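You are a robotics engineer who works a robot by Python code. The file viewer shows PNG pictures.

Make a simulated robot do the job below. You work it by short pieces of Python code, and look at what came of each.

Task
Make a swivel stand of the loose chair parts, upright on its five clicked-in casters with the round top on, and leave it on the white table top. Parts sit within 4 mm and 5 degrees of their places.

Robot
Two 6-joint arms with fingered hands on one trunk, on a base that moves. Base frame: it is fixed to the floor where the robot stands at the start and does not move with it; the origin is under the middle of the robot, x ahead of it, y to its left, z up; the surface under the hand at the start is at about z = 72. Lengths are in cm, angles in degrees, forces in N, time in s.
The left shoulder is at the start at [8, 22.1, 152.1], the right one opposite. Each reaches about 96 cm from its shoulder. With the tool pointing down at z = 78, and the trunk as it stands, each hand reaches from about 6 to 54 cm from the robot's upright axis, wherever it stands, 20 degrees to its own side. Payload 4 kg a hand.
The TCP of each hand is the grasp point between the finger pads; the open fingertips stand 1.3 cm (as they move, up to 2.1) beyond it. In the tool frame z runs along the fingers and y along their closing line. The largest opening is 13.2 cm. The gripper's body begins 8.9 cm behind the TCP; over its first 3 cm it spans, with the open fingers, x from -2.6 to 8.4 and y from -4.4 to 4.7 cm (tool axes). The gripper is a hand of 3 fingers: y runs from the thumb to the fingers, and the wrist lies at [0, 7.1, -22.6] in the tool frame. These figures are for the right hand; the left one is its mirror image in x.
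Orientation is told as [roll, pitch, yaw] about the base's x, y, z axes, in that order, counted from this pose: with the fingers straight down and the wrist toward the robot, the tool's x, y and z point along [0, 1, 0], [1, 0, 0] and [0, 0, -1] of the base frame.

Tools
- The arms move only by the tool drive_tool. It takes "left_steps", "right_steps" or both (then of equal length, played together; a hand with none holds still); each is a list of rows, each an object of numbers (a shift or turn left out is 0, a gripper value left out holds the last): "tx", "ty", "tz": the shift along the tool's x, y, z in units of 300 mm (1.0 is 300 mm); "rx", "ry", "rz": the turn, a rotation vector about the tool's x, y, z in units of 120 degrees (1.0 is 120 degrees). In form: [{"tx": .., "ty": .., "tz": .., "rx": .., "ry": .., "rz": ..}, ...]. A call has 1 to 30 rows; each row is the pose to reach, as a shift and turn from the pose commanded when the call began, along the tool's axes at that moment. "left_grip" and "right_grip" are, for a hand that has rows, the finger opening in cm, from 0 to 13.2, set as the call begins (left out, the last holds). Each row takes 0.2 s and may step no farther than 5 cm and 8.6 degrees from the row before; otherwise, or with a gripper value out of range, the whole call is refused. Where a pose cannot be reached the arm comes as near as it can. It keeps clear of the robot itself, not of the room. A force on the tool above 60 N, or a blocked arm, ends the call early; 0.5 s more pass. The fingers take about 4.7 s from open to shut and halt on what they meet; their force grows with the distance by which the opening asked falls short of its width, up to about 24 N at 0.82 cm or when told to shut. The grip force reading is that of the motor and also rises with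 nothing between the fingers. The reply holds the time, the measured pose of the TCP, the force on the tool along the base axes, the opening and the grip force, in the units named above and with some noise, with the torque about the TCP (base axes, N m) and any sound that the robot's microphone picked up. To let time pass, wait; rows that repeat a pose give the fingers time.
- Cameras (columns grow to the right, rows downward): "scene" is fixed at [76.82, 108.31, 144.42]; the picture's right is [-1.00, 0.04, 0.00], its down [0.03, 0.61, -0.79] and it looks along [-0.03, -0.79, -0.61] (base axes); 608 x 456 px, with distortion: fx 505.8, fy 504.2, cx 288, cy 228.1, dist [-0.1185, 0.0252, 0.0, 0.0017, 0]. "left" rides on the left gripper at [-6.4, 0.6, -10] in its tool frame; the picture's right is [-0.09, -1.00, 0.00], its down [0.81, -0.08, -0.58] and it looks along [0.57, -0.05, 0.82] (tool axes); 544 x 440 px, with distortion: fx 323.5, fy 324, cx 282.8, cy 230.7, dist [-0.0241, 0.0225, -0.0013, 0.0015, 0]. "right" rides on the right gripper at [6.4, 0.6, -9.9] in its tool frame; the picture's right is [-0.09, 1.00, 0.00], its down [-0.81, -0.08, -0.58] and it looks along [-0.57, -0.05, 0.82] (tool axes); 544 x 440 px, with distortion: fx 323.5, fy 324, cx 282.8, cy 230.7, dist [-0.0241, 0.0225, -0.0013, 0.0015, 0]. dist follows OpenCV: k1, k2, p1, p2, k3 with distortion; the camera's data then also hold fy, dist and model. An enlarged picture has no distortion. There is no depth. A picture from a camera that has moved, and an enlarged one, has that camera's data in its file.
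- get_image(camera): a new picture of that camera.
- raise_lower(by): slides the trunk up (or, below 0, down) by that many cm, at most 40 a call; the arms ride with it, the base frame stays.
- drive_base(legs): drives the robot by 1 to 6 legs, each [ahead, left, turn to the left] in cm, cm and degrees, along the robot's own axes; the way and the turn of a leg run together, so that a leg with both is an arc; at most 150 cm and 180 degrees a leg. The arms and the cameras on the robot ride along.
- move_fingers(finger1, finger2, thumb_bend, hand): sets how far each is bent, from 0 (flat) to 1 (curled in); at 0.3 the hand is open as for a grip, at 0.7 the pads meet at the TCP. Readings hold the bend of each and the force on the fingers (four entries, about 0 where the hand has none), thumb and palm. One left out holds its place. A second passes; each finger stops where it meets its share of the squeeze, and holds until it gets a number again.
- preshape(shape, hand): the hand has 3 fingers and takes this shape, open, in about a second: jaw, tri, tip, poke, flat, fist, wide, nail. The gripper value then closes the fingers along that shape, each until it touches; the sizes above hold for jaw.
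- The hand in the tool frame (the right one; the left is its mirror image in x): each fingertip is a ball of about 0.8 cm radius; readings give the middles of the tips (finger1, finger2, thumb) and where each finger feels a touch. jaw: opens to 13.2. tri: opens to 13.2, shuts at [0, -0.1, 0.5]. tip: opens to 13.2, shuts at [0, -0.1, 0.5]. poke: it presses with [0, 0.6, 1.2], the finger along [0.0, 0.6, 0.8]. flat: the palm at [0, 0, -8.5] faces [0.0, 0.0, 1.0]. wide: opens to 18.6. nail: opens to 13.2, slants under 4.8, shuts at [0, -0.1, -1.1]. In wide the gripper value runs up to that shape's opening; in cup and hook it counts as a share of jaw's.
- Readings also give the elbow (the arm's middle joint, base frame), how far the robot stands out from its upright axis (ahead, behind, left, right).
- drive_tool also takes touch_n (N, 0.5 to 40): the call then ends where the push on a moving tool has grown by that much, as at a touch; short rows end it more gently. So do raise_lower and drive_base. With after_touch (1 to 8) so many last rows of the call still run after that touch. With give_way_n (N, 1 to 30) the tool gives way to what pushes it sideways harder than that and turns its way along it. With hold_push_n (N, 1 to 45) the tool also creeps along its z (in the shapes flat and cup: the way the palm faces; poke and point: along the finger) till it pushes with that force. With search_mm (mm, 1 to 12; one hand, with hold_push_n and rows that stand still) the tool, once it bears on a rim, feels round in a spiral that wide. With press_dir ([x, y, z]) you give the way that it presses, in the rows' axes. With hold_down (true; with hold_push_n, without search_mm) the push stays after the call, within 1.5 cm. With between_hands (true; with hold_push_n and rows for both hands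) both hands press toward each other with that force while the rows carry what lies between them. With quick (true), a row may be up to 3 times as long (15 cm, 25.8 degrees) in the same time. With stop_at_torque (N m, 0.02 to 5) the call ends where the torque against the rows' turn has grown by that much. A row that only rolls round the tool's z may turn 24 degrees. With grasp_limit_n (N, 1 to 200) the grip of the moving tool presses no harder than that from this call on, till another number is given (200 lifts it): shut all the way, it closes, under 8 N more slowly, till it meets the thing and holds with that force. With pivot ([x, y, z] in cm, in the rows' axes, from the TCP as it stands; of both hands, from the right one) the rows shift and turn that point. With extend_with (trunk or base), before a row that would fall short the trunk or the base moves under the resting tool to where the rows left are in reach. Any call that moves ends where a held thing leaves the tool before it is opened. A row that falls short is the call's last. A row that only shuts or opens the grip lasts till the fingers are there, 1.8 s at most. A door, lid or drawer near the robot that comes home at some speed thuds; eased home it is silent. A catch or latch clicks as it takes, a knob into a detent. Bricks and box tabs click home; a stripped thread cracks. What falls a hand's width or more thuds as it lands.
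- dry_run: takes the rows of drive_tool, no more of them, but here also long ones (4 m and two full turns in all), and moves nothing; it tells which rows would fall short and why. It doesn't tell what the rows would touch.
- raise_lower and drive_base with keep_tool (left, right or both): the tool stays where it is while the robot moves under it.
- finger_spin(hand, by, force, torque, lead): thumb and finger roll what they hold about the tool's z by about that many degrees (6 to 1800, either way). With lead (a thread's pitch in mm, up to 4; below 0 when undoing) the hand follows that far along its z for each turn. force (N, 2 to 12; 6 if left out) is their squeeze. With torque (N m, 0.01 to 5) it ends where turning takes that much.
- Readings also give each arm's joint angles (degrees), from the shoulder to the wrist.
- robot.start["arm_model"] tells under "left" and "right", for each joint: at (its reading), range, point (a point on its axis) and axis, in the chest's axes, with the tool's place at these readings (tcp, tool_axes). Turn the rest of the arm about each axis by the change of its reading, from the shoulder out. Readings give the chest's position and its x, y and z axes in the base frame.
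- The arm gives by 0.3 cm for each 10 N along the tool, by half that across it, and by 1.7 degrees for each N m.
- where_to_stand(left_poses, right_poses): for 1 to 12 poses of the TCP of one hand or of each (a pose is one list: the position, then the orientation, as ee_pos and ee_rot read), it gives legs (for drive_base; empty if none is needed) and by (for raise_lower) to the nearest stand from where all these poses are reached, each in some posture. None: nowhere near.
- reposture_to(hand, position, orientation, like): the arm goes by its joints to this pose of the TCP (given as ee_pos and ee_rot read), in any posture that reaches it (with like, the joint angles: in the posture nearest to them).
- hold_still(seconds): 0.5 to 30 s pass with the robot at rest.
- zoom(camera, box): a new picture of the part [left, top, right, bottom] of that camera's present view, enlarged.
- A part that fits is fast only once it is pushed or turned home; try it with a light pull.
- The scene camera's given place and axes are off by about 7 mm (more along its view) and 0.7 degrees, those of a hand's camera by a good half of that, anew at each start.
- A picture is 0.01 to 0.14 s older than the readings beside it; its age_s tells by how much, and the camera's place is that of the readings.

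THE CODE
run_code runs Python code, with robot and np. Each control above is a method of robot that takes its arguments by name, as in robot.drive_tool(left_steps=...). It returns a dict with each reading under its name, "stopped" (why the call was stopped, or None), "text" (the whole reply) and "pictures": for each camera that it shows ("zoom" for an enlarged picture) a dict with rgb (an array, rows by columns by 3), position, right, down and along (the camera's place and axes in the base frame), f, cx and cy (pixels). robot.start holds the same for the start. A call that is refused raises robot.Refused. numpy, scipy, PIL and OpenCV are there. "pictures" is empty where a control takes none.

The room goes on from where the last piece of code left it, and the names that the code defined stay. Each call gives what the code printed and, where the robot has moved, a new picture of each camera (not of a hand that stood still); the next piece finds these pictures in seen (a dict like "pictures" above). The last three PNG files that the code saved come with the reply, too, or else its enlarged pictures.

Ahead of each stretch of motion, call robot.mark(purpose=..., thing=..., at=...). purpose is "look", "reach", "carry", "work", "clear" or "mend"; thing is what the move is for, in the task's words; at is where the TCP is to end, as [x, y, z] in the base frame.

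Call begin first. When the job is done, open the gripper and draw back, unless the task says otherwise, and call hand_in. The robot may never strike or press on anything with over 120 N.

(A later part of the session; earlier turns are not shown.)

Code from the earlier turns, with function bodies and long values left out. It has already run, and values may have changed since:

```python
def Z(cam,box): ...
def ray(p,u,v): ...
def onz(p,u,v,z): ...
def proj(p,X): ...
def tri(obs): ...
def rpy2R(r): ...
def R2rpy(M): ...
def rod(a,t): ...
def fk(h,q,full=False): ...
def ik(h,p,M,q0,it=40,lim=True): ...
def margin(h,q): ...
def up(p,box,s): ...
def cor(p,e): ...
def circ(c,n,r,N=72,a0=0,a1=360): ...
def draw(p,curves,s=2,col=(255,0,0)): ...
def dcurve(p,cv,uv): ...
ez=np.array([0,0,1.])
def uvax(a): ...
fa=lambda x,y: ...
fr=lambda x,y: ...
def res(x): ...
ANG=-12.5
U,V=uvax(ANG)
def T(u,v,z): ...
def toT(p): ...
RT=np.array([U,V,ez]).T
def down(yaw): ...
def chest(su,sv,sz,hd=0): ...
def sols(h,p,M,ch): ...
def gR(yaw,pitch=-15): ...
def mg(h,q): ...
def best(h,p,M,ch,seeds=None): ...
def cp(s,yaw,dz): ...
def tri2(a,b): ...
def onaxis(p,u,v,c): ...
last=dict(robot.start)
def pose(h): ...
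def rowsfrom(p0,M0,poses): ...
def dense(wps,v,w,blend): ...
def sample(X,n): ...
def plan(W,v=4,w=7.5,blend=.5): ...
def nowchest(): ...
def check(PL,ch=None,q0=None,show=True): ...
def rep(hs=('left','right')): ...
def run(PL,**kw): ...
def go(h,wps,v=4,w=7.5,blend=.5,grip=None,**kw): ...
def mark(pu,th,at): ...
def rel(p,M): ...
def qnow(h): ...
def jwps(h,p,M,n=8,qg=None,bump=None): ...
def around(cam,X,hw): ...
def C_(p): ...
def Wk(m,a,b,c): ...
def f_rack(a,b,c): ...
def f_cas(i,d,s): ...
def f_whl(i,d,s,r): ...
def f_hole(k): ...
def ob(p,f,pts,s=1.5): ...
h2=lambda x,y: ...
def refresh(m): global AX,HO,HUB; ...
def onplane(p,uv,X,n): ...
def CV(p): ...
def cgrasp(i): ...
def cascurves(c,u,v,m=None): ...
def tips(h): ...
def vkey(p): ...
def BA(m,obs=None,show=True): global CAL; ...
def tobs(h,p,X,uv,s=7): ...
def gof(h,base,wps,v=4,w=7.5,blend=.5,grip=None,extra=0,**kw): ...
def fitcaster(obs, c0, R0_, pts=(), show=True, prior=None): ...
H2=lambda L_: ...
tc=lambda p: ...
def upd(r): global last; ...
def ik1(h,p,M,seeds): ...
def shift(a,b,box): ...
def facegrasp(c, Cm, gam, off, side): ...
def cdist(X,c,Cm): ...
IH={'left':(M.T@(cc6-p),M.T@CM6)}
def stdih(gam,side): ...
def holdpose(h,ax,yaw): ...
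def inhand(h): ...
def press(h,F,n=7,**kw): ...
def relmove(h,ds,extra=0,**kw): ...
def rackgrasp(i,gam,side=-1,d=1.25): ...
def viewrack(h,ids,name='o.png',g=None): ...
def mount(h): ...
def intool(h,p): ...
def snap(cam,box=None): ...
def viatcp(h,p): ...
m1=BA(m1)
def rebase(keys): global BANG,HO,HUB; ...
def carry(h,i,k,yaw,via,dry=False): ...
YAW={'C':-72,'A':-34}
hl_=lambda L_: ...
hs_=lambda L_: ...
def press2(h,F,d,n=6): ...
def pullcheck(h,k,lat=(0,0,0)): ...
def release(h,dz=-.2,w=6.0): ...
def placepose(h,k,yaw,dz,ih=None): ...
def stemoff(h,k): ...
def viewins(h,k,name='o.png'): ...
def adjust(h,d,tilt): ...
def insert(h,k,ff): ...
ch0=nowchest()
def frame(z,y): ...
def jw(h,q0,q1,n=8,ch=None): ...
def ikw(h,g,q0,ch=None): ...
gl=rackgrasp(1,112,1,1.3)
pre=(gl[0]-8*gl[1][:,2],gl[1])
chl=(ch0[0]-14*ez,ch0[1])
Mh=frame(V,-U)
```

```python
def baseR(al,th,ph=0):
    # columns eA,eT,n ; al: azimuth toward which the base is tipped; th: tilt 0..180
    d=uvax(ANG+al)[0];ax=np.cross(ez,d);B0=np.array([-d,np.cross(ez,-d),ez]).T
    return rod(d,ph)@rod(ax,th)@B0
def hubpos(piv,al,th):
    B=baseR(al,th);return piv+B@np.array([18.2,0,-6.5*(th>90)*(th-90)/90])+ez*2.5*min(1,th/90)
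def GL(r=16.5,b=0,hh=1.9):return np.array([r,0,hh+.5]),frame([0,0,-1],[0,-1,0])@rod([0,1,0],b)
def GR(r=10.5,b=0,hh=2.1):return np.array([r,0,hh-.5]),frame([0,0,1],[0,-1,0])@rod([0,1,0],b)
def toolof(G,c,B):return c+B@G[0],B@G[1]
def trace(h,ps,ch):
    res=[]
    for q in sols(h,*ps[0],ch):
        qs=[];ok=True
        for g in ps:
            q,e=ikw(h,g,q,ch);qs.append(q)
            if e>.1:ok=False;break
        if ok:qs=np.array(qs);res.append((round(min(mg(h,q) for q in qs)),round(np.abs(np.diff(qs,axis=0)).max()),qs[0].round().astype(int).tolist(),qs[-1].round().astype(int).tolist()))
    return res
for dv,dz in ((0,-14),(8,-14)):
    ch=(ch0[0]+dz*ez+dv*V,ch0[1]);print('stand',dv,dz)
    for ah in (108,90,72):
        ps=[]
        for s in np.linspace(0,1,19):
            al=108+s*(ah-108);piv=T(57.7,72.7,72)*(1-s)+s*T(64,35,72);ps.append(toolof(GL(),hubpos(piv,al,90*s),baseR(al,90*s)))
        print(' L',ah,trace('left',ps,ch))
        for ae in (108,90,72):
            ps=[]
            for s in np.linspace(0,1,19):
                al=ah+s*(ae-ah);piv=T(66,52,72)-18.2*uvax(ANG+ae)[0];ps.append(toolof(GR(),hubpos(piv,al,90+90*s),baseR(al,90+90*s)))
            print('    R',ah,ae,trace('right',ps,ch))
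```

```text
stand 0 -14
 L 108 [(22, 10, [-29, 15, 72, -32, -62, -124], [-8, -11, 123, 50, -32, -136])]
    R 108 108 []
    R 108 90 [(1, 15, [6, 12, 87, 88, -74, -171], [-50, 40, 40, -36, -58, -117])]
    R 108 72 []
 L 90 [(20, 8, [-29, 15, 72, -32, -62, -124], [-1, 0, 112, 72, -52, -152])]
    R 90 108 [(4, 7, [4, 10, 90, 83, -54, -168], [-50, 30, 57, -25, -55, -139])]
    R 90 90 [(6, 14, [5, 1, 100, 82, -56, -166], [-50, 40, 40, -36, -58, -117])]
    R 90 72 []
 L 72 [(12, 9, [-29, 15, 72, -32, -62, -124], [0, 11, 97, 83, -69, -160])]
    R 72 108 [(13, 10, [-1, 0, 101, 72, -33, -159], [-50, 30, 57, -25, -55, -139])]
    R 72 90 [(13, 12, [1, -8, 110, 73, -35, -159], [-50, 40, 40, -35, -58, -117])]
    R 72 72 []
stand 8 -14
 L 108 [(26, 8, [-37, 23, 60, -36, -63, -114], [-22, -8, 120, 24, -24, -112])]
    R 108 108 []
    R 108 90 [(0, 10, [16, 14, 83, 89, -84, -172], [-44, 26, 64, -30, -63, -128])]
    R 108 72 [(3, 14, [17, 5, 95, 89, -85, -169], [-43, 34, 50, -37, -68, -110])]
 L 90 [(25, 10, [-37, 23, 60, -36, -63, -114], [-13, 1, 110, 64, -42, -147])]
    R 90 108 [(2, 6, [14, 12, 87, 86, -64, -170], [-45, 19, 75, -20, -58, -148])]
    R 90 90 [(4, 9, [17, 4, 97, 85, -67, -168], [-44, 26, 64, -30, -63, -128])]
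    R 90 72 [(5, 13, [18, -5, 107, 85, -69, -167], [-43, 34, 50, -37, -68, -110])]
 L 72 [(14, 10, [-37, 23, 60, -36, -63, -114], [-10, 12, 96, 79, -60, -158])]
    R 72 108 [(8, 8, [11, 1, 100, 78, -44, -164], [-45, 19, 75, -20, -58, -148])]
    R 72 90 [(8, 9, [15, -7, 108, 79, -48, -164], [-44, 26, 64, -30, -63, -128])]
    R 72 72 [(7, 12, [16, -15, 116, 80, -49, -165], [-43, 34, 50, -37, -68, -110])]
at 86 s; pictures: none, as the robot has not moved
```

```python
for gam in (95,100,105):
    print(gam,[[q.round().tolist() for q in sols('left',rackgrasp(i,gam,1,1.3)[0]+z*ez,rackgrasp(i,gam,1,1.3)[1],nowchest()) if q[4]>0] for i in (1,2) for z in (0,8)],[q.round().tolist() for q in sols('left',*placepose('left','B',25,0,stdih(gam,1)),chl) if q[4]>0])
qpark=np.array([32,8,78,50,-65,-150.])
p,M=pose('right');g1=(p-6*M[:,2]+3*ez+4*U-3*V,M);q1,_=ikw('right',g1,qnow('right'));print(q1)
for a,A in jw('right',q1,qpark):print(toT(a),toT(A[:,2]),'cam',toT(a+A@[8.4,0,-10]),'wrist',toT(a+A@[0,7.1,-22.6]))
gl=rackgrasp(1,100,1,1.3);pre=(gl[0]-8*gl[1][:,2],gl[1]);ql,e=ikw('left',pre,np.array([-62,5,80,-160,40,-40.]));print(ql,e)
for a,A in jw('left',qnow('left'),ql):print(toT(a),toT(A[:,2]),'cam',toT(a+A@[-8.4,0,-10]))
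```

```text
95 [[[-54.0, 15.0, 56.0, -149.0, 39.0, -56.0]], [[-54.0, 11.0, 76.0, -156.0, 53.0, -46.0]], [[-59.0, 31.0, 30.0, -145.0, 28.0, -59.0]], [[-59.0, 22.0, 60.0, -158.0, 47.0, -43.0]]] [[1.0, 48.0, 26.0, -139.0, 59.0, -85.0]]
100 [[[-56.0, 13.0, 58.0, -155.0, 35.0, -53.0]], [[-56.0, 9.0, 78.0, -161.0, 50.0, -45.0]], [[-61.0, 28.0, 35.0, -153.0, 26.0, -53.0]], [[-61.0, 20.0, 63.0, -164.0, 44.0, -40.0]]] [[0.0, 41.0, 40.0, -142.0, 60.0, -82.0]]
105 [[[-59.0, 11.0, 60.0, -161.0, 31.0, -49.0]], [], [[-63.0, 26.0, 38.0, -163.0, 23.0, -46.0]], []] [[-0.0, 36.0, 48.0, -144.0, 58.0, -82.0]]
[-34.57 -20.1  105.87  34.91 -53.1   93.15]
[48.16 39.03 88.24] [ 0.4   0.07 -0.92] cam [ 51.79  39.58 100.78] wrist [ 40.41  30.41 108.9 ]
[56.3  37.33 90.13] [ 0.65  0.11 -0.75] cam [ 55.41  39.52 102.97] wrist [ 44.23  28.33 108.42]
[63.07 35.45 92.94] [ 0.82  0.2  -0.54] cam [ 57.62  38.51 104.4 ] wrist [ 47.86  25.44 108.09]
[68.05 33.29 96.02] [ 0.89  0.33 -0.31] cam [ 58.73  36.27 104.67] wrist [ 51.13  21.73 107.89]
[71.09 30.71 98.7 ] [ 0.86  0.49 -0.12] cam [ 59.14  32.56 103.65] wrist [ 53.86  17.25 107.83]
[ 72.29  27.45 100.37] [ 0.75  0.66 -0.02] cam [ 59.28  27.18 101.53] wrist [ 55.9   12.09 107.92]
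[ 71.99  23.21 100.68] [ 0.6   0.8  -0.03] cam [59.46 20.05 98.82] wrist [ 57.1    6.37 108.14]
[70.63 17.69 99.61] [ 0.44  0.89 -0.14] cam [59.77 11.29 96.2 ] wrist [ 57.33   0.22 108.5 ]
[68.58 10.63 97.49] [ 0.31  0.89 -0.34] cam [60.07  1.21 94.42] wrist [ 56.49  -6.18 108.99]
[ -57.83    7.59   79.34 -162.27   49.17  -42.77] 0.002798330145916288
[71.05 71.08 88.17] [-0.08  0.39 -0.92] cam [ 69.21  74.44 100.65]
[77.67 65.17 91.58] [ 0.26  0.44 -0.86] cam [ 72.89  68.29 103.32]
[82.04 55.68 95.29] [ 0.55  0.33 -0.77] cam [ 75.71  60.23 105.76]
[82.61 43.79 97.98] [ 0.72  0.11 -0.68] cam [ 76.79  50.56 107.51]
[78.86 31.75 98.67] [ 0.73 -0.15 -0.66] cam [ 75.45  40.18 108.05]
[71.56 22.03 97.08] [ 0.61 -0.33 -0.72] cam [ 71.55  30.49 107.03]
[62.5  16.36 93.79] [ 0.42 -0.37 -0.83] cam [ 65.76  22.98 104.57]
[53.76 15.15 90.04] [ 0.26 -0.24 -0.94] cam [ 59.28  18.63 101.35]
[46.85 17.53 87.2 ] [ 0.17 -0.   -0.98] cam [53.38 17.53 98.5 ]
at 86 s; pictures: none, as the robot has not moved
```

```python
qpark=np.array([52,11,78,50,-65,-150.])
wps=[(p-3.5*M[:,2],M)]+jw('right',q1,qpark)
PL=plan({'right':wps},v=4.4,w=8.3,blend=.4);check(PL)
d=robot.dry_run(right_steps=rowsfrom(p,M,PL['right'][-30:]))['text'];print(d)
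if 'fall short' not in d:
    mark('clear','caster',wps[-1][0]);run(PL)
    gl=rackgrasp(1,97,1,1.3);pre=(gl[0]-5.5*gl[1][:,2],gl[1]);ql,e=ikw('left',pre,ql);print(ql)
    def repost(h,g,q):
        r=upd(robot.reposture_to(hand=h,position=[float(x) for x in g[0]],orientation=[float(x) for x in R2rpy(g[1])],like=[float(x) for x in np.insert(q,2,0)]));rep(h);return r
    mark('reach','caster',gl[0]);repost('left',pre,ql)
    _=viewrack('left',[1,2])
```

```text
right 27 rows err 0.02 margin 22 maxstep 11.0 end [  52.   11.   78.   50.  -65. -150.]
every row is in reach
right fingertips at the last pose, as now bent (base frame): [[60.4, -18.2, 100.6], [61.7, -18.8, 102.6], [63.7, -24.6, 97.8]]
right T [ 65.26  -7.81 100.15] rot [-66.3, -30.1, 114.3] F [0.2, -0.5, 0.4] tq [-0.01, 0.0, 0.0] w 5.94 0.2 ff [0.0, 0.0, 0.0, 0.0, 0.0, 0.1] q [  52.    10.7   78.2   50.1  -64.8 -150.1]
t 92.8 stopped None chest [20.34, 34.94, 152.01] | ["right joints allow a turn about the tool's z of: [100.0, -10.0]"]
[ -55.42   10.05   72.55 -156.95   47.51  -47.34]
left T [47.7  17.47 84.9 ] rot [-7.0, 0.0, 77.7] F [-0.1, -0.6, -0.8] tq [0.01, 0.01, -0.02] w 6.2 0.1 ff [0.1, 0.0, 0.0, 0.0, 0.1, 0.0] q [ -55.5   10.1   71.9 -156.8   46.6  -47.5]
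t 96.1 stopped None chest [20.37, 34.83, 151.99] | []
at 96 s; pictures: scene, right, left, o.png
```

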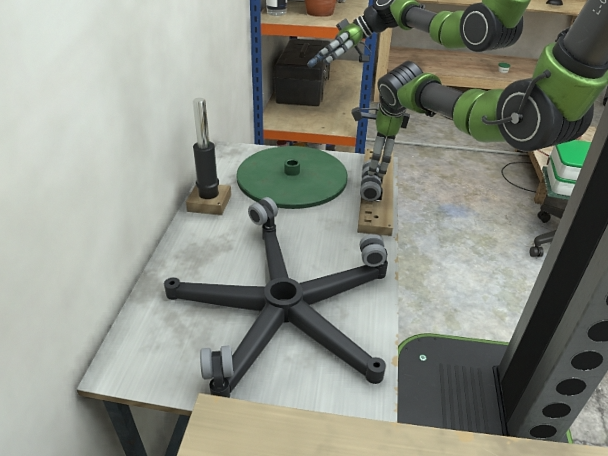

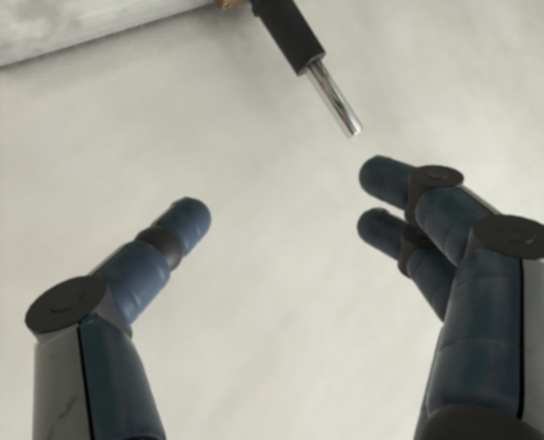

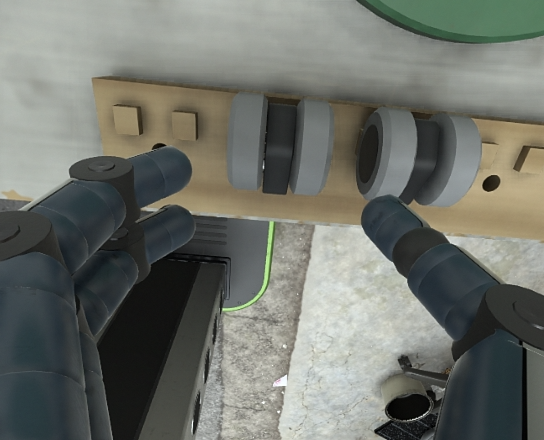

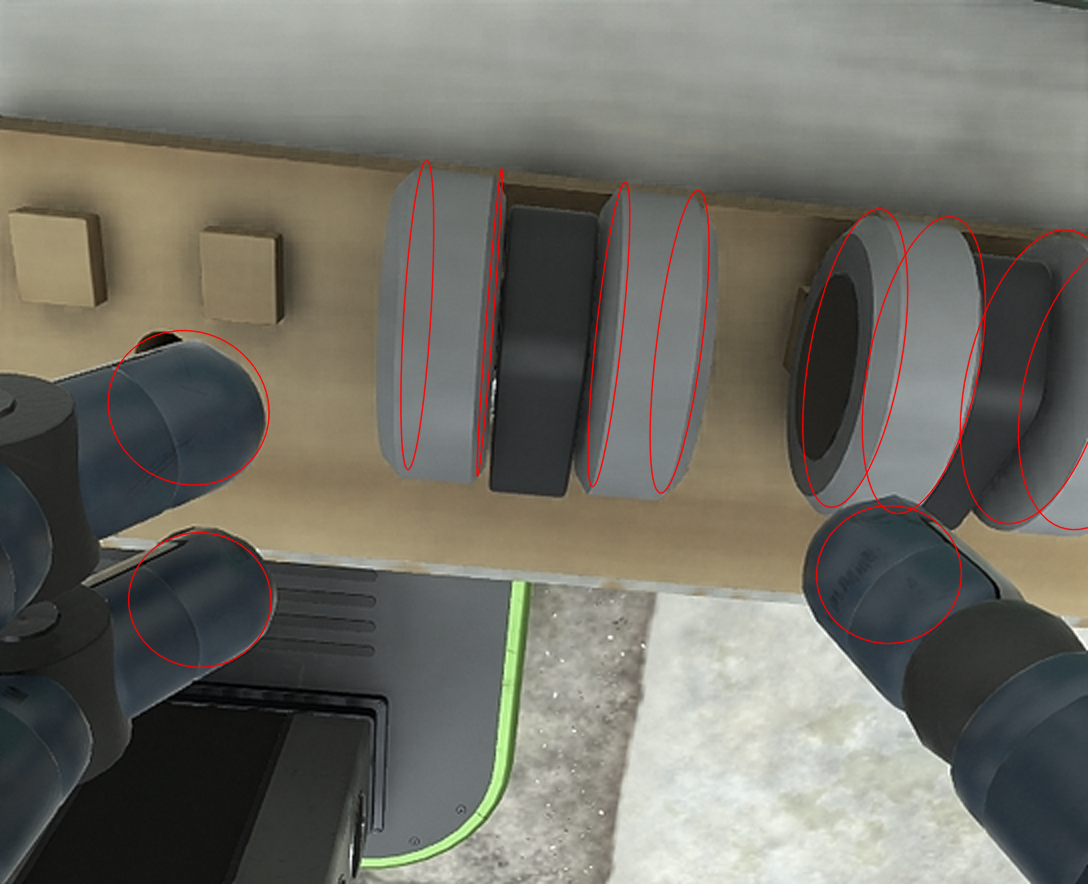

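```python
rcol=snap('right',[200,0,380,146]);rcolT=snap('right',[310,90,390,155])
gl=(gl[0]-.33*U,gl[1])
go('left',[(gl[0]-2.5*gl[1][:,2],gl[1]),gl],v=1.0,grip=5.5,touch_n=5);print(last.get('left_touch'))
if not last['stopped']:
    upd(robot.drive_tool(left_steps=[{}],left_grip=0,grasp_limit_n=14));rep('left');print(last['left_fingertips'],last.get('left_touch'))
    rebase(['B','D','hub']);YAW['D']=3
    if 4.3<last['left_gripper_width']<4.9 and np.linalg.norm(last['left_force'])<3:
        _=carry('left',1,'D',3,[((50,24,86.5),0),((50,42,87.5),0),((48,60,86),3)])
```

```text
left T [48.06 17.67 79.15] rot [-6.8, -0.1, 77.1] F [0.1, 0.2, 0.2] tq [-0.01, 0.03, 0.04] w 5.37 0.0 ff [0.1, 0.0, 0.1, 0.0, 0.0, 0.1] q [ -55.    14.    56.8 -150.5   37.1  -56.1]
t 99.1 stopped None chest [20.38, 34.83, 151.99] | ["left joints allow a turn about the tool's z of: [70.0, -10.0]"]
None
left T [48.04 17.66 79.11] rot [-6.8, -0.1, 77.1] F [0.4, 0.5, 0.7] tq [-0.01, 0.02, 0.0] w 4.56 14.0 ff [6.8, 7.0, 0.0, 0.0, 13.8, 0.0] q [ -55.    14.    56.7 -150.5   37.1  -56.2]
t 100.4 stopped None chest [20.39, 34.82, 151.99] | ["left joints allow a turn about the tool's z of: [70.0, -10.0]"]
[[-1.16, 3.15, 0.54], [1.17, 3.08, 0.46], [0.03, -3.12, 0.24]] [[-1.17, 2.64, 0.56], [1.09, 2.48, 0.51], [0.05, -2.55, 0.38]]
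B 1.0 [ 0.04 -0.19  0.  ]; D 1.0 [-0.01 -0.4   0.  ]; hub 0.99 [ 0.06 -0.31  0.  ]; turn 0.29190574780944495 fit 0.00940972623137526
left 22 rows err 0.02 margin 9 maxstep 7.0 end [  33.  -14.   95. -143.   98. -123.]
left T [46.29 68.83 83.02] rot [-6.9, 0.0, 80.1] F [-1.5, -0.1, -0.9] tq [-0.01, 0.04, -0.01] w 4.56 13.3 ff [6.9, 6.9, 0.0, 0.0, 13.7, 0.0] q [  33.2  -14.4   95.1 -142.7   96.8 -124. ]
t 105.4 stopped None chest [20.3, 34.98, 152.04] | ["left joints allow a turn about the tool's z of: [40.0, -50.0]"]
(array([-0.2 ,  0.06,  0.95]), array([-0.,  0.,  1.]))
at 105 s; pictures: scene, left, o.png
```

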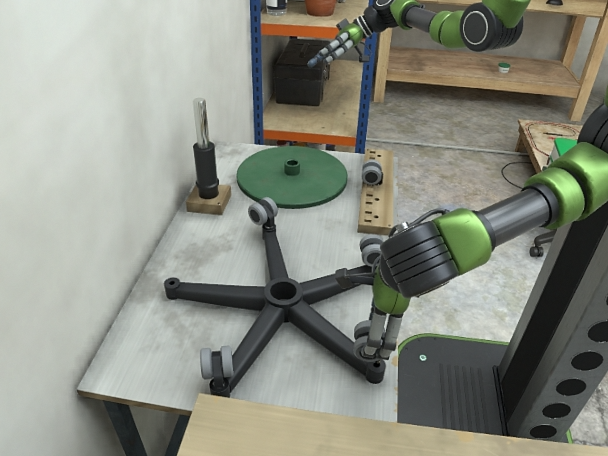

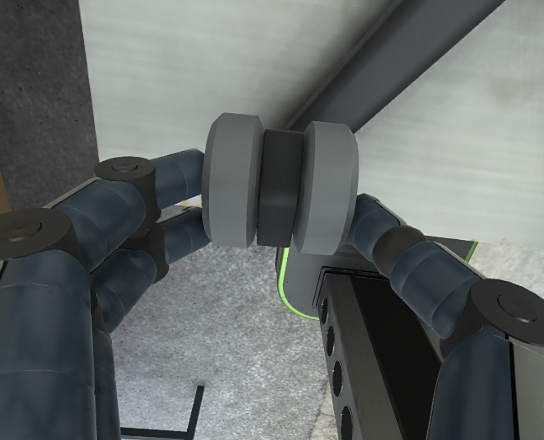

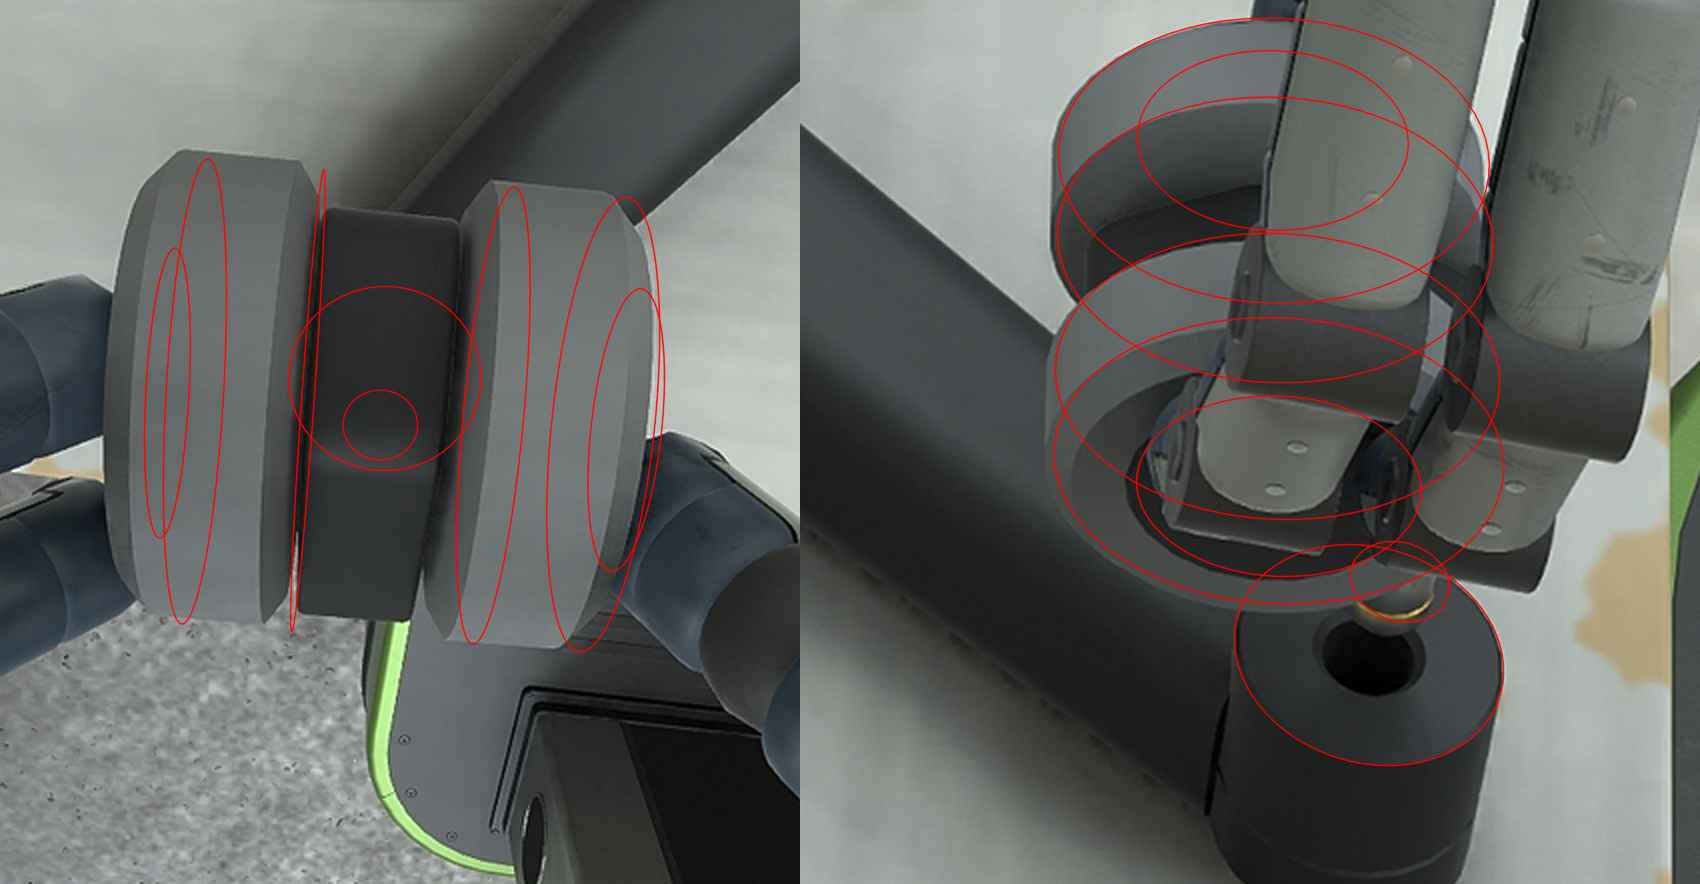

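```python
adjust('left',.09*U+.13*V+.07*ez,0)
if insert('left','D',-.25*U-.05*V):pullcheck('left','D',.2*U+.05*V-.15*ez)
_=viewins('left','D')
```

```text
left T [46.44 68.57 81.63] rot [-6.9, -0.3, 80.0] F [-0.9, 2.3, -1.8] tq [0.17, -0.02, -0.02] w 4.5 23.7 ff [11.7, 12.2, 0.0, 0.0, 21.7, 0.1] q [  32.4  -13.9   92.3 -142.9   94.5 -124.8]
t 107.2 stopped stopped in row 7 (left hand): the force on the tool changed by as much as was asked; the commanded pose now lies on the row's line, as far along as the tool got chest [20.32, 35.02, 152.04] | ["left joints allow a turn about the tool's z of: [40.0, -60.0]", "stopped in row 7 (left hand): the force on the tool changed by as much as was asked; the commanded pose now lies on the row's line, as far along as the tool got"]
(array([ 0.04, -0.03, -0.37]), array([-0., -0.,  1.]))
at 107 s; pictures: scene, left, o.png
```

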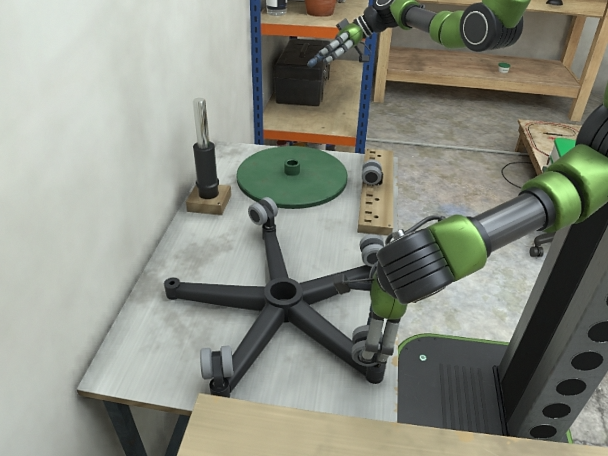

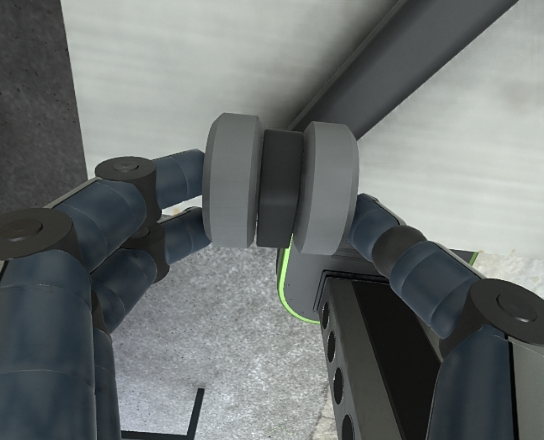

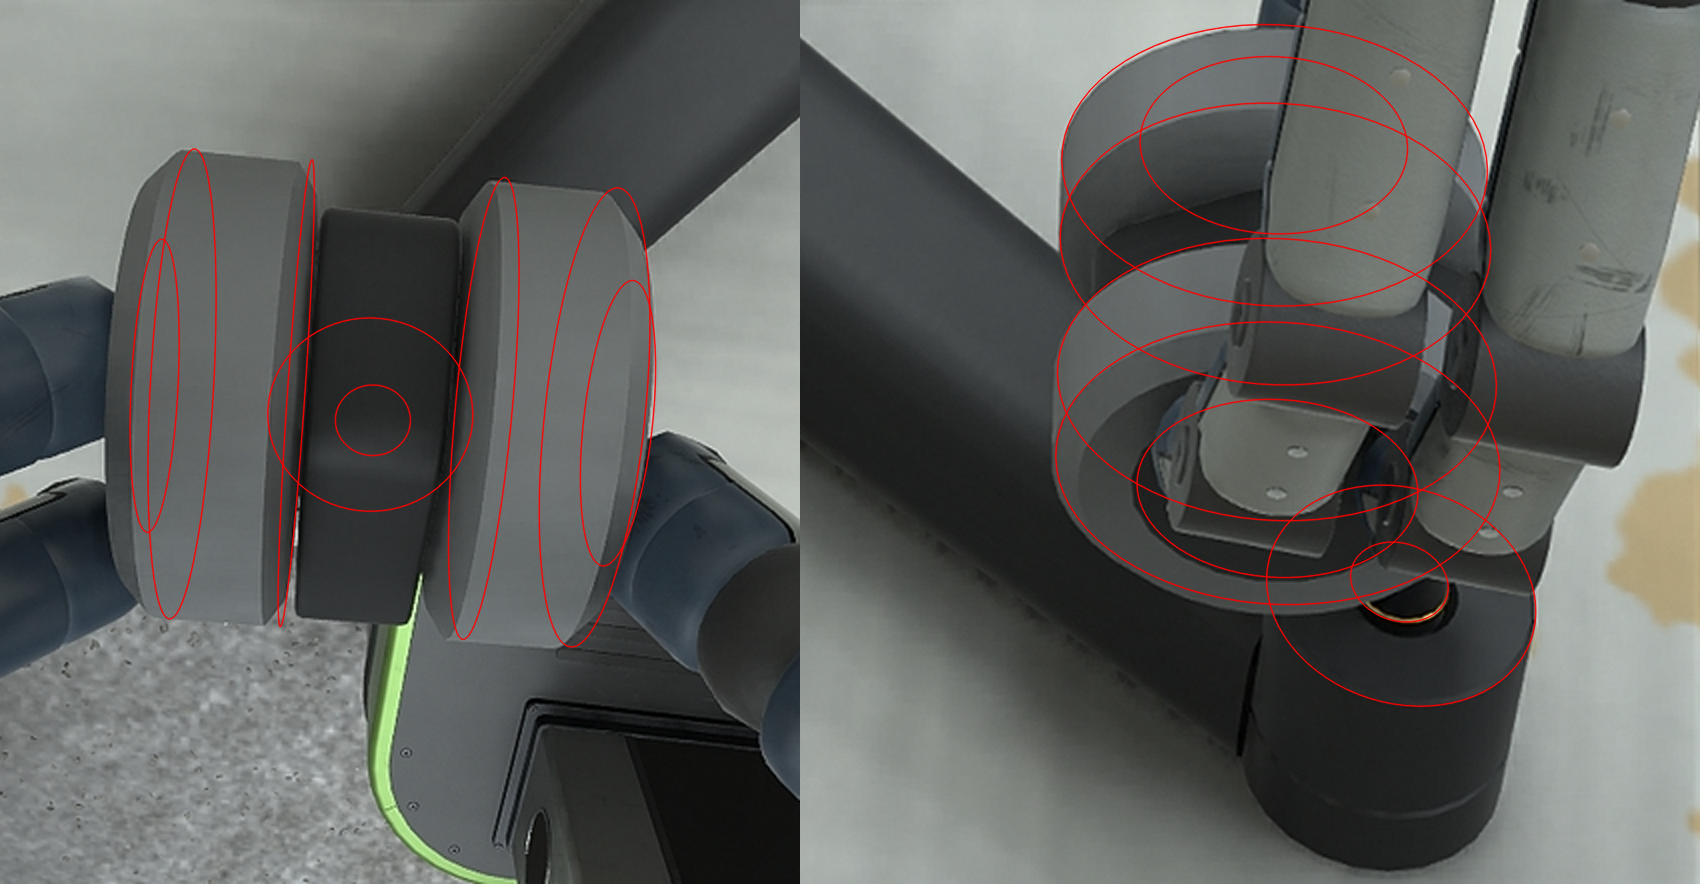

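```python
p,M=pose('left');d=np.array([-.05,.16,0])
go('left',[(p+d-.2*ez,M),(p+d-1.45*ez,M)],v=.4,blend=.2,touch_n=8);o=stemoff('left','D');print(o)
if o[0][2]<-1.4:
    press2('left',26,-.25*U-.05*V,7)
    if 'snap' in last['text']:pullcheck('left','D',.2*U+.05*V-.15*ez)
_=viewins('left','D')
```

```text
left T [46.23 68.65 80.15] rot [-7.0, -0.1, 80.1] F [0.3, -0.7, 3.2] tq [0.0, -0.05, 0.0] w 4.5 24.2 ff [11.3, 11.3, 0.1, 0.0, 23.5, 0.0] q [  33.   -13.1   89.1 -143.    92.9 -126.8]
t 109.5 stopped None chest [20.31, 34.96, 152.05] | ["left joints allow a turn about the tool's z of: [40.0, -60.0]"]
(array([-0.16,  0.03, -1.85]), array([-0., -0.,  1.]))
left T [46.14 68.59 79.67] rot [-7.6, -0.1, 80.0] F [-0.3, -2.0, 21.8] tq [0.03, -0.1, -0.02] w 4.65 23.7 ff [13.7, 13.2, 0.0, 0.0, 28.6, 0.0] q [  33.3  -13.1   88.  -142.9   91.9 -128. ]
t 111.1 stopped None chest [19.99, 34.8, 152.07] | ["left joints allow a turn about the tool's z of: [40.0, -70.0]", 'heard: snap']
left T [46.3  68.61 79.94] rot [-6.8, -0.1, 80.0] F [1.2, -0.9, -8.6] tq [0.08, 0.06, -0.02] w 4.58 24.5 ff [10.3, 12.6, 0.1, 0.0, 24.3, 0.0] q [  32.9  -13.2   88.7 -143.1   92.6 -126.9]
t 112.3 stopped None chest [20.49, 34.97, 152.0] | ["left joints allow a turn about the tool's z of: [40.0, -60.0]"]
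at 112 s; pictures: scene, left, o.png
```

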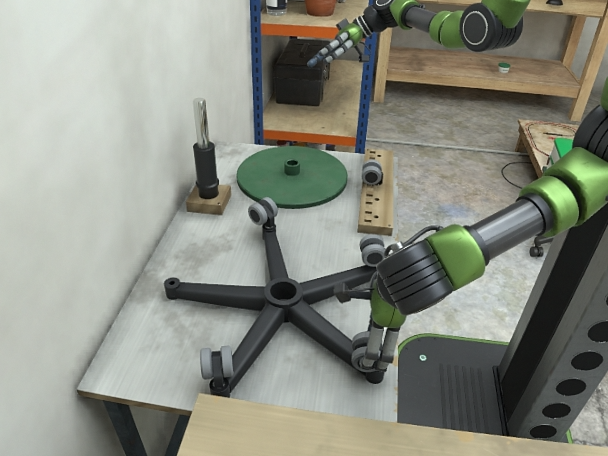

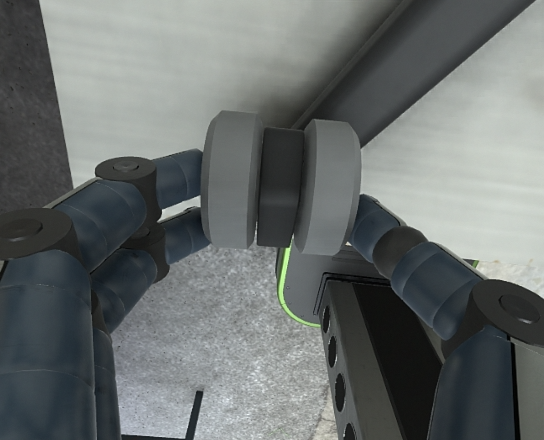

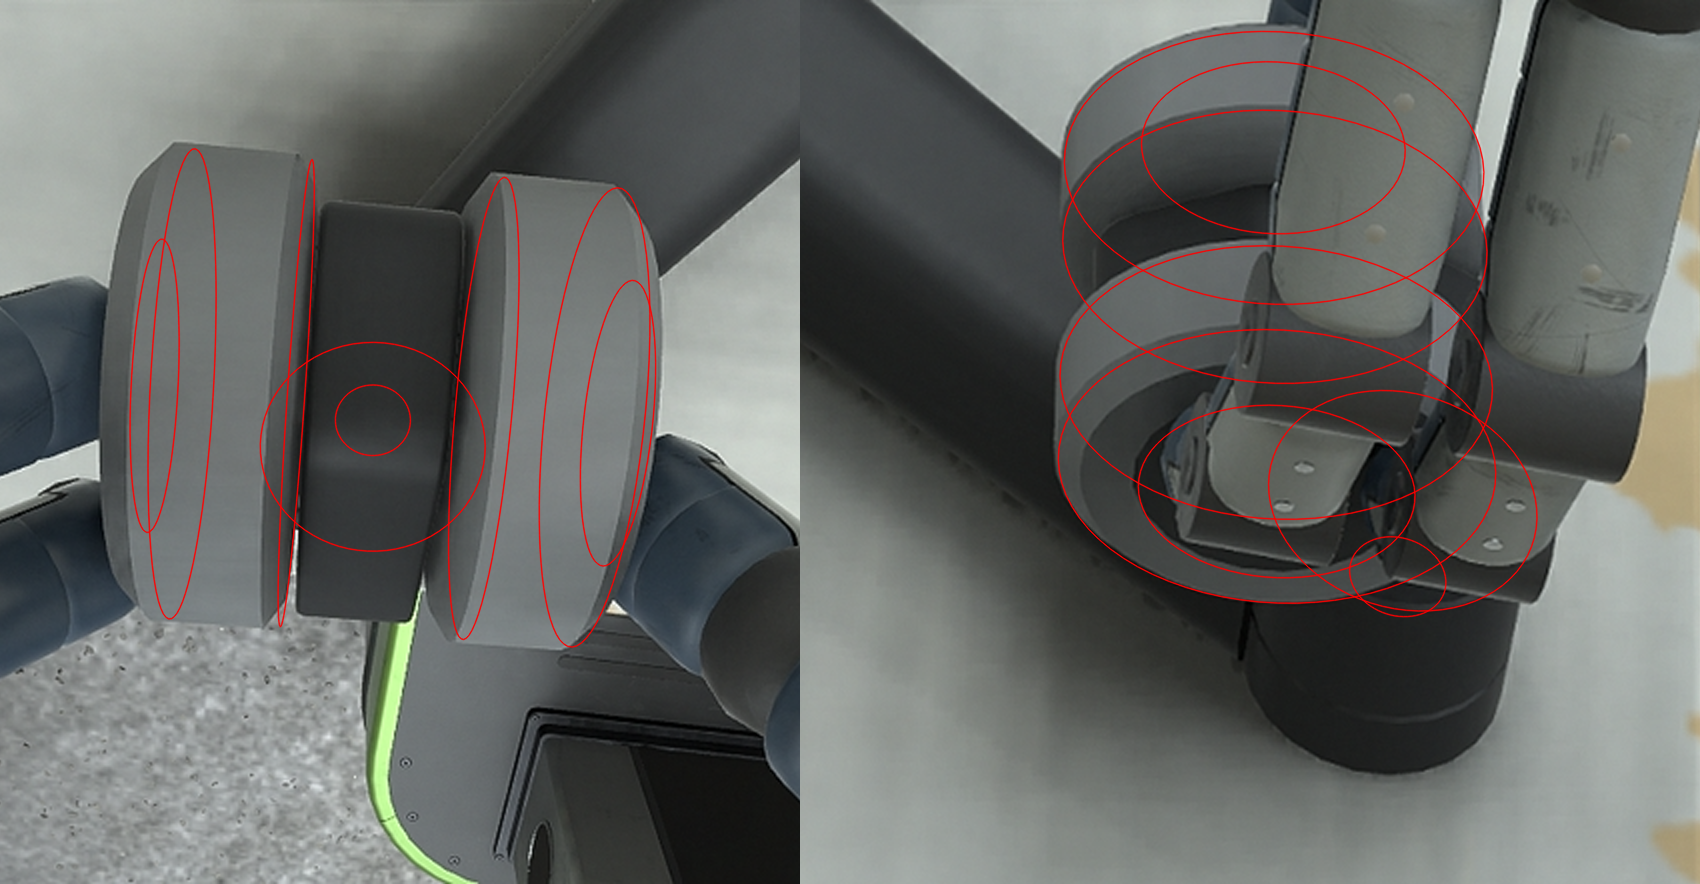

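```python
release('left',-.45,6.2)
p,M=pose('left');g=facegrasp(AX[2],RT,100,(-.6,.8),1);gl=(g[0]-.05*V,g[1])
PL=plan({'left':[(p-3*M[:,2],M),(p+6*ez-3*V+U,M),(T(50,42,86),M),(gl[0]+5.5*ez+2*V,M),(gl[0]-3*gl[1][:,2],gl[1])]},v=4.2,blend=.3);check(PL)
d=robot.dry_run(left_steps=rowsfrom(p,M,PL['left']+[gl]))['text'];print(d)
if 'fall short' not in d:
    mark('reach','caster',gl[0]);run(PL)
    go('left',[gl],v=1.0,touch_n=5);print(last.get('left_touch'))
    if not last['stopped']:
        upd(robot.drive_tool(left_steps=[{}],left_grip=0,grasp_limit_n=14));rep('left');print(last['left_fingertips'],last.get('left_touch'))
    rebase(['B','hub'])
    _=viewrack('left',[2])
```

```text
left T [46.14 68.61 79.75] rot [-7.0, -0.1, 80.0] F [-0.4, 0.1, 0.4] tq [-0.01, 0.0, 0.02] w 6.15 0.1 ff [0.1, 0.1, 0.1, 0.1, 0.0, 0.0] q [  33.2  -13.    88.1 -143.    92.4 -127.3]
t 113.4 stopped None chest [20.29, 35.11, 152.03] | ["left joints allow a turn about the tool's z of: [40.0, -70.0]"]
left 18 rows err 0.0 margin 4 maxstep 9.0 end [ -62.   23.   47. -160.   33.  -45.]
every row is in reach
left fingertips at the last pose, as now bent (base frame): [[51.0, 3.0, 78.6], [48.7, 3.5, 78.2], [48.1, -4.5, 78.5]]
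left T [47.35 10.07 81.74] rot [-9.9, -0.2, 77.3] F [0.0, -0.6, 0.5] tq [-0.01, 0.0, -0.04] w 6.2 0.1 ff [0.1, 0.0, 0.0, 0.0, 0.1, 0.1] q [ -61.8   23.5   46.8 -159.4   32.2  -45.8]
t 117.7 stopped None chest [20.39, 34.84, 152.19] | ["left joints allow a turn about the tool's z of: [50.0, 0.0]"]
left T [47.96 10.   78.92] rot [-9.9, 0.3, 77.9] F [0.6, 0.6, 0.0] tq [-0.01, 0.05, 0.01] w 6.2 0.0 ff [0.0, 0.0, 0.0, 0.0, 0.0, 0.0] q [ -61.2   28.5   32.9 -151.8   23.9  -54.2]
t 120.2 stopped None chest [20.4, 34.8, 152.19] | ["left joints allow a turn about the tool's z of: [20.0, 0.0]"]
None
left T [47.99  9.98 78.92] rot [-9.9, 0.3, 77.9] F [-0.1, -1.0, 0.3] tq [-0.01, -0.01, -0.02] w 4.59 13.7 ff [6.4, 6.5, 0.1, 0.0, 12.9, 0.0] q [ -61.2   28.5   32.9 -151.8   23.9  -54.2]
t 121.6 stopped None chest [20.41, 34.79, 152.19] | ["left joints allow a turn about the tool's z of: [20.0, 0.0]"]
[[-1.27, 3.05, 0.46], [1.19, 3.13, 0.49], [0.06, -3.12, 0.36]] [[-1.2, 2.67, 0.46], [1.2, 2.63, 0.54], [-0.05, -2.43, 0.3]]
B 1.0 [ 0.04 -0.19  0.  ]; hub 0.99 [ 0.06 -0.31  0.  ]; turn 0.3277353368198031 fit 0.007552294758792044
at 122 s; pictures: scene, left, o.png
```

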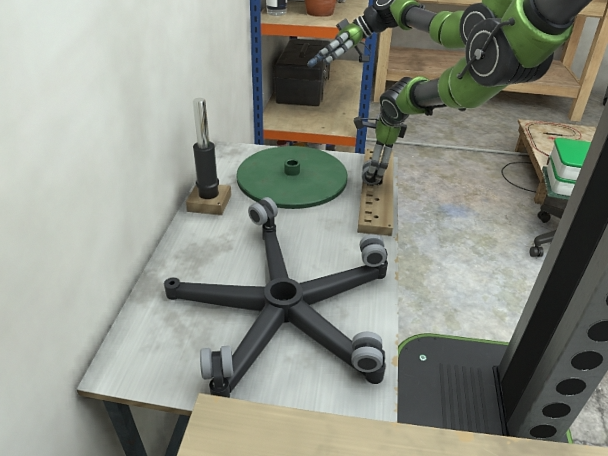

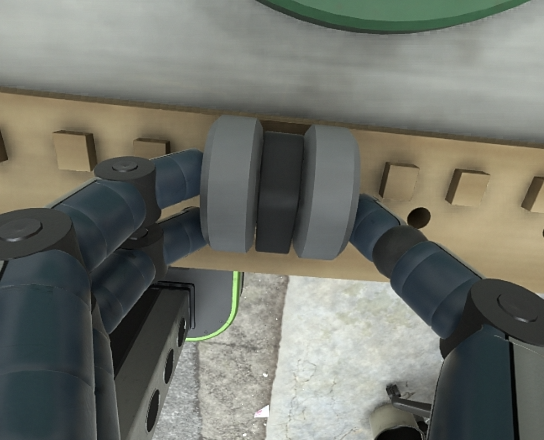

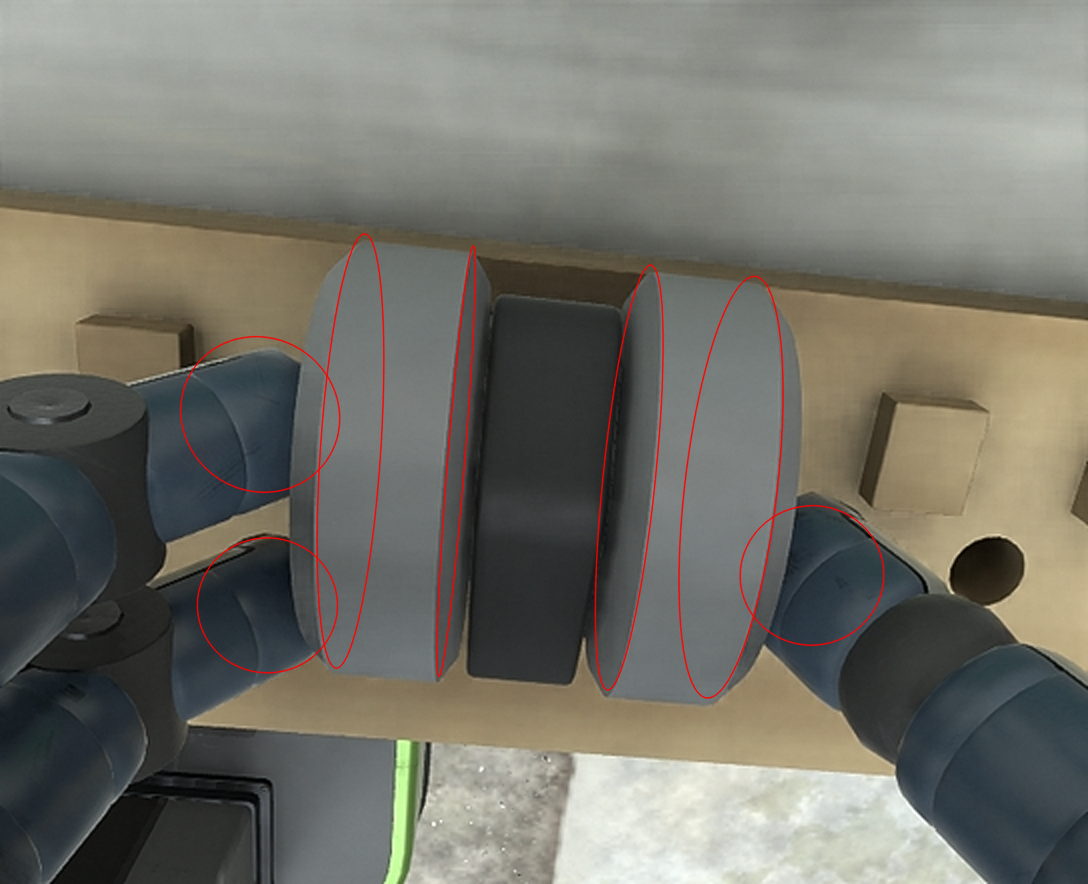

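```python
h='left';p,M=pose(h);IH[h]=(M.T@(AX[2]-p),M.T@rod(ez,m1['ang']));YAW['B']=40
g=placepose(h,'B',40,3.6+14)
PL=plan({h:[(p+1.6*ez,M),(p+4*ez+.2*V,M),holdpose(h,T(56,24,87),10),g]},v=3.6,w=6,blend=.35);check(PL)
print(ikw('left',placepose(h,'B',40,-1),np.array([0,40,40,-140,50,-70.]),chl))
d=robot.dry_run(left_steps=rowsfrom(p,M,PL[h]))['text'];print(d)
if 'fall short' not in d:
    mark('carry','caster',placepose(h,'B',40,0)[0]);run(PL)
    upd(robot.raise_lower(by=-14));rep();print(stemoff(h,'B'));_=viewins(h,'B')
```

```text
left 21 rows err 0.02 margin 3 maxstep 11.0 end [  -1.   35.   54. -152.   58.  -61.]
(array([  -1.21,   37.64,   42.95, -148.8 ,   50.12,  -65.87]), np.float64(0.0028998190573468353))
every row is in reach
left fingertips at the last pose, as now bent (base frame): [[96.8, 39.4, 97.4], [94.7, 38.3, 96.9], [98.6, 33.3, 97.4]]
left T [86.98 56.17 97.66] rot [-10.0, 0.2, 117.3] F [0.0, 0.6, -1.7] tq [0.0, -0.02, 0.01] w 4.59 13.7 ff [6.5, 6.6, 0.0, 0.1, 13.2, 0.0] q [  -1.2   35.3   55.  -152.    58.5  -60.4]
t 126.6 stopped None chest [20.38, 34.98, 151.99] | ["left joints allow a turn about the tool's z of: [50.0, -20.0]"]
left T [86.95 56.26 83.72] rot [-10.0, 0.3, 117.3] F [-0.9, -0.8, -1.2] tq [0.03, 0.0, 0.0] w 4.59 13.9 ff [6.5, 6.7, 0.1, 0.0, 13.2, 0.0] q [  -1.2   35.3   55.2 -152.    58.6  -60.4]
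right T [65.11 -7.8  86.05] rot [-66.2, -30.1, 114.3] F [0.2, 0.0, -0.2] tq [-0.01, 0.03, -0.03] w 5.94 0.0 ff [0.0, 0.0, 0.1, 0.1, 0.0, 0.0] q [  52.2   10.7   78.5   50.1  -65.  -150.1]
t 128.8 stopped None chest [20.55, 34.8, 138.02] | []
(array([ 0.1 , -0.17,  1.84]), array([-0., -0.,  1.]))
at 129 s; pictures: scene, right, left, o.png
```

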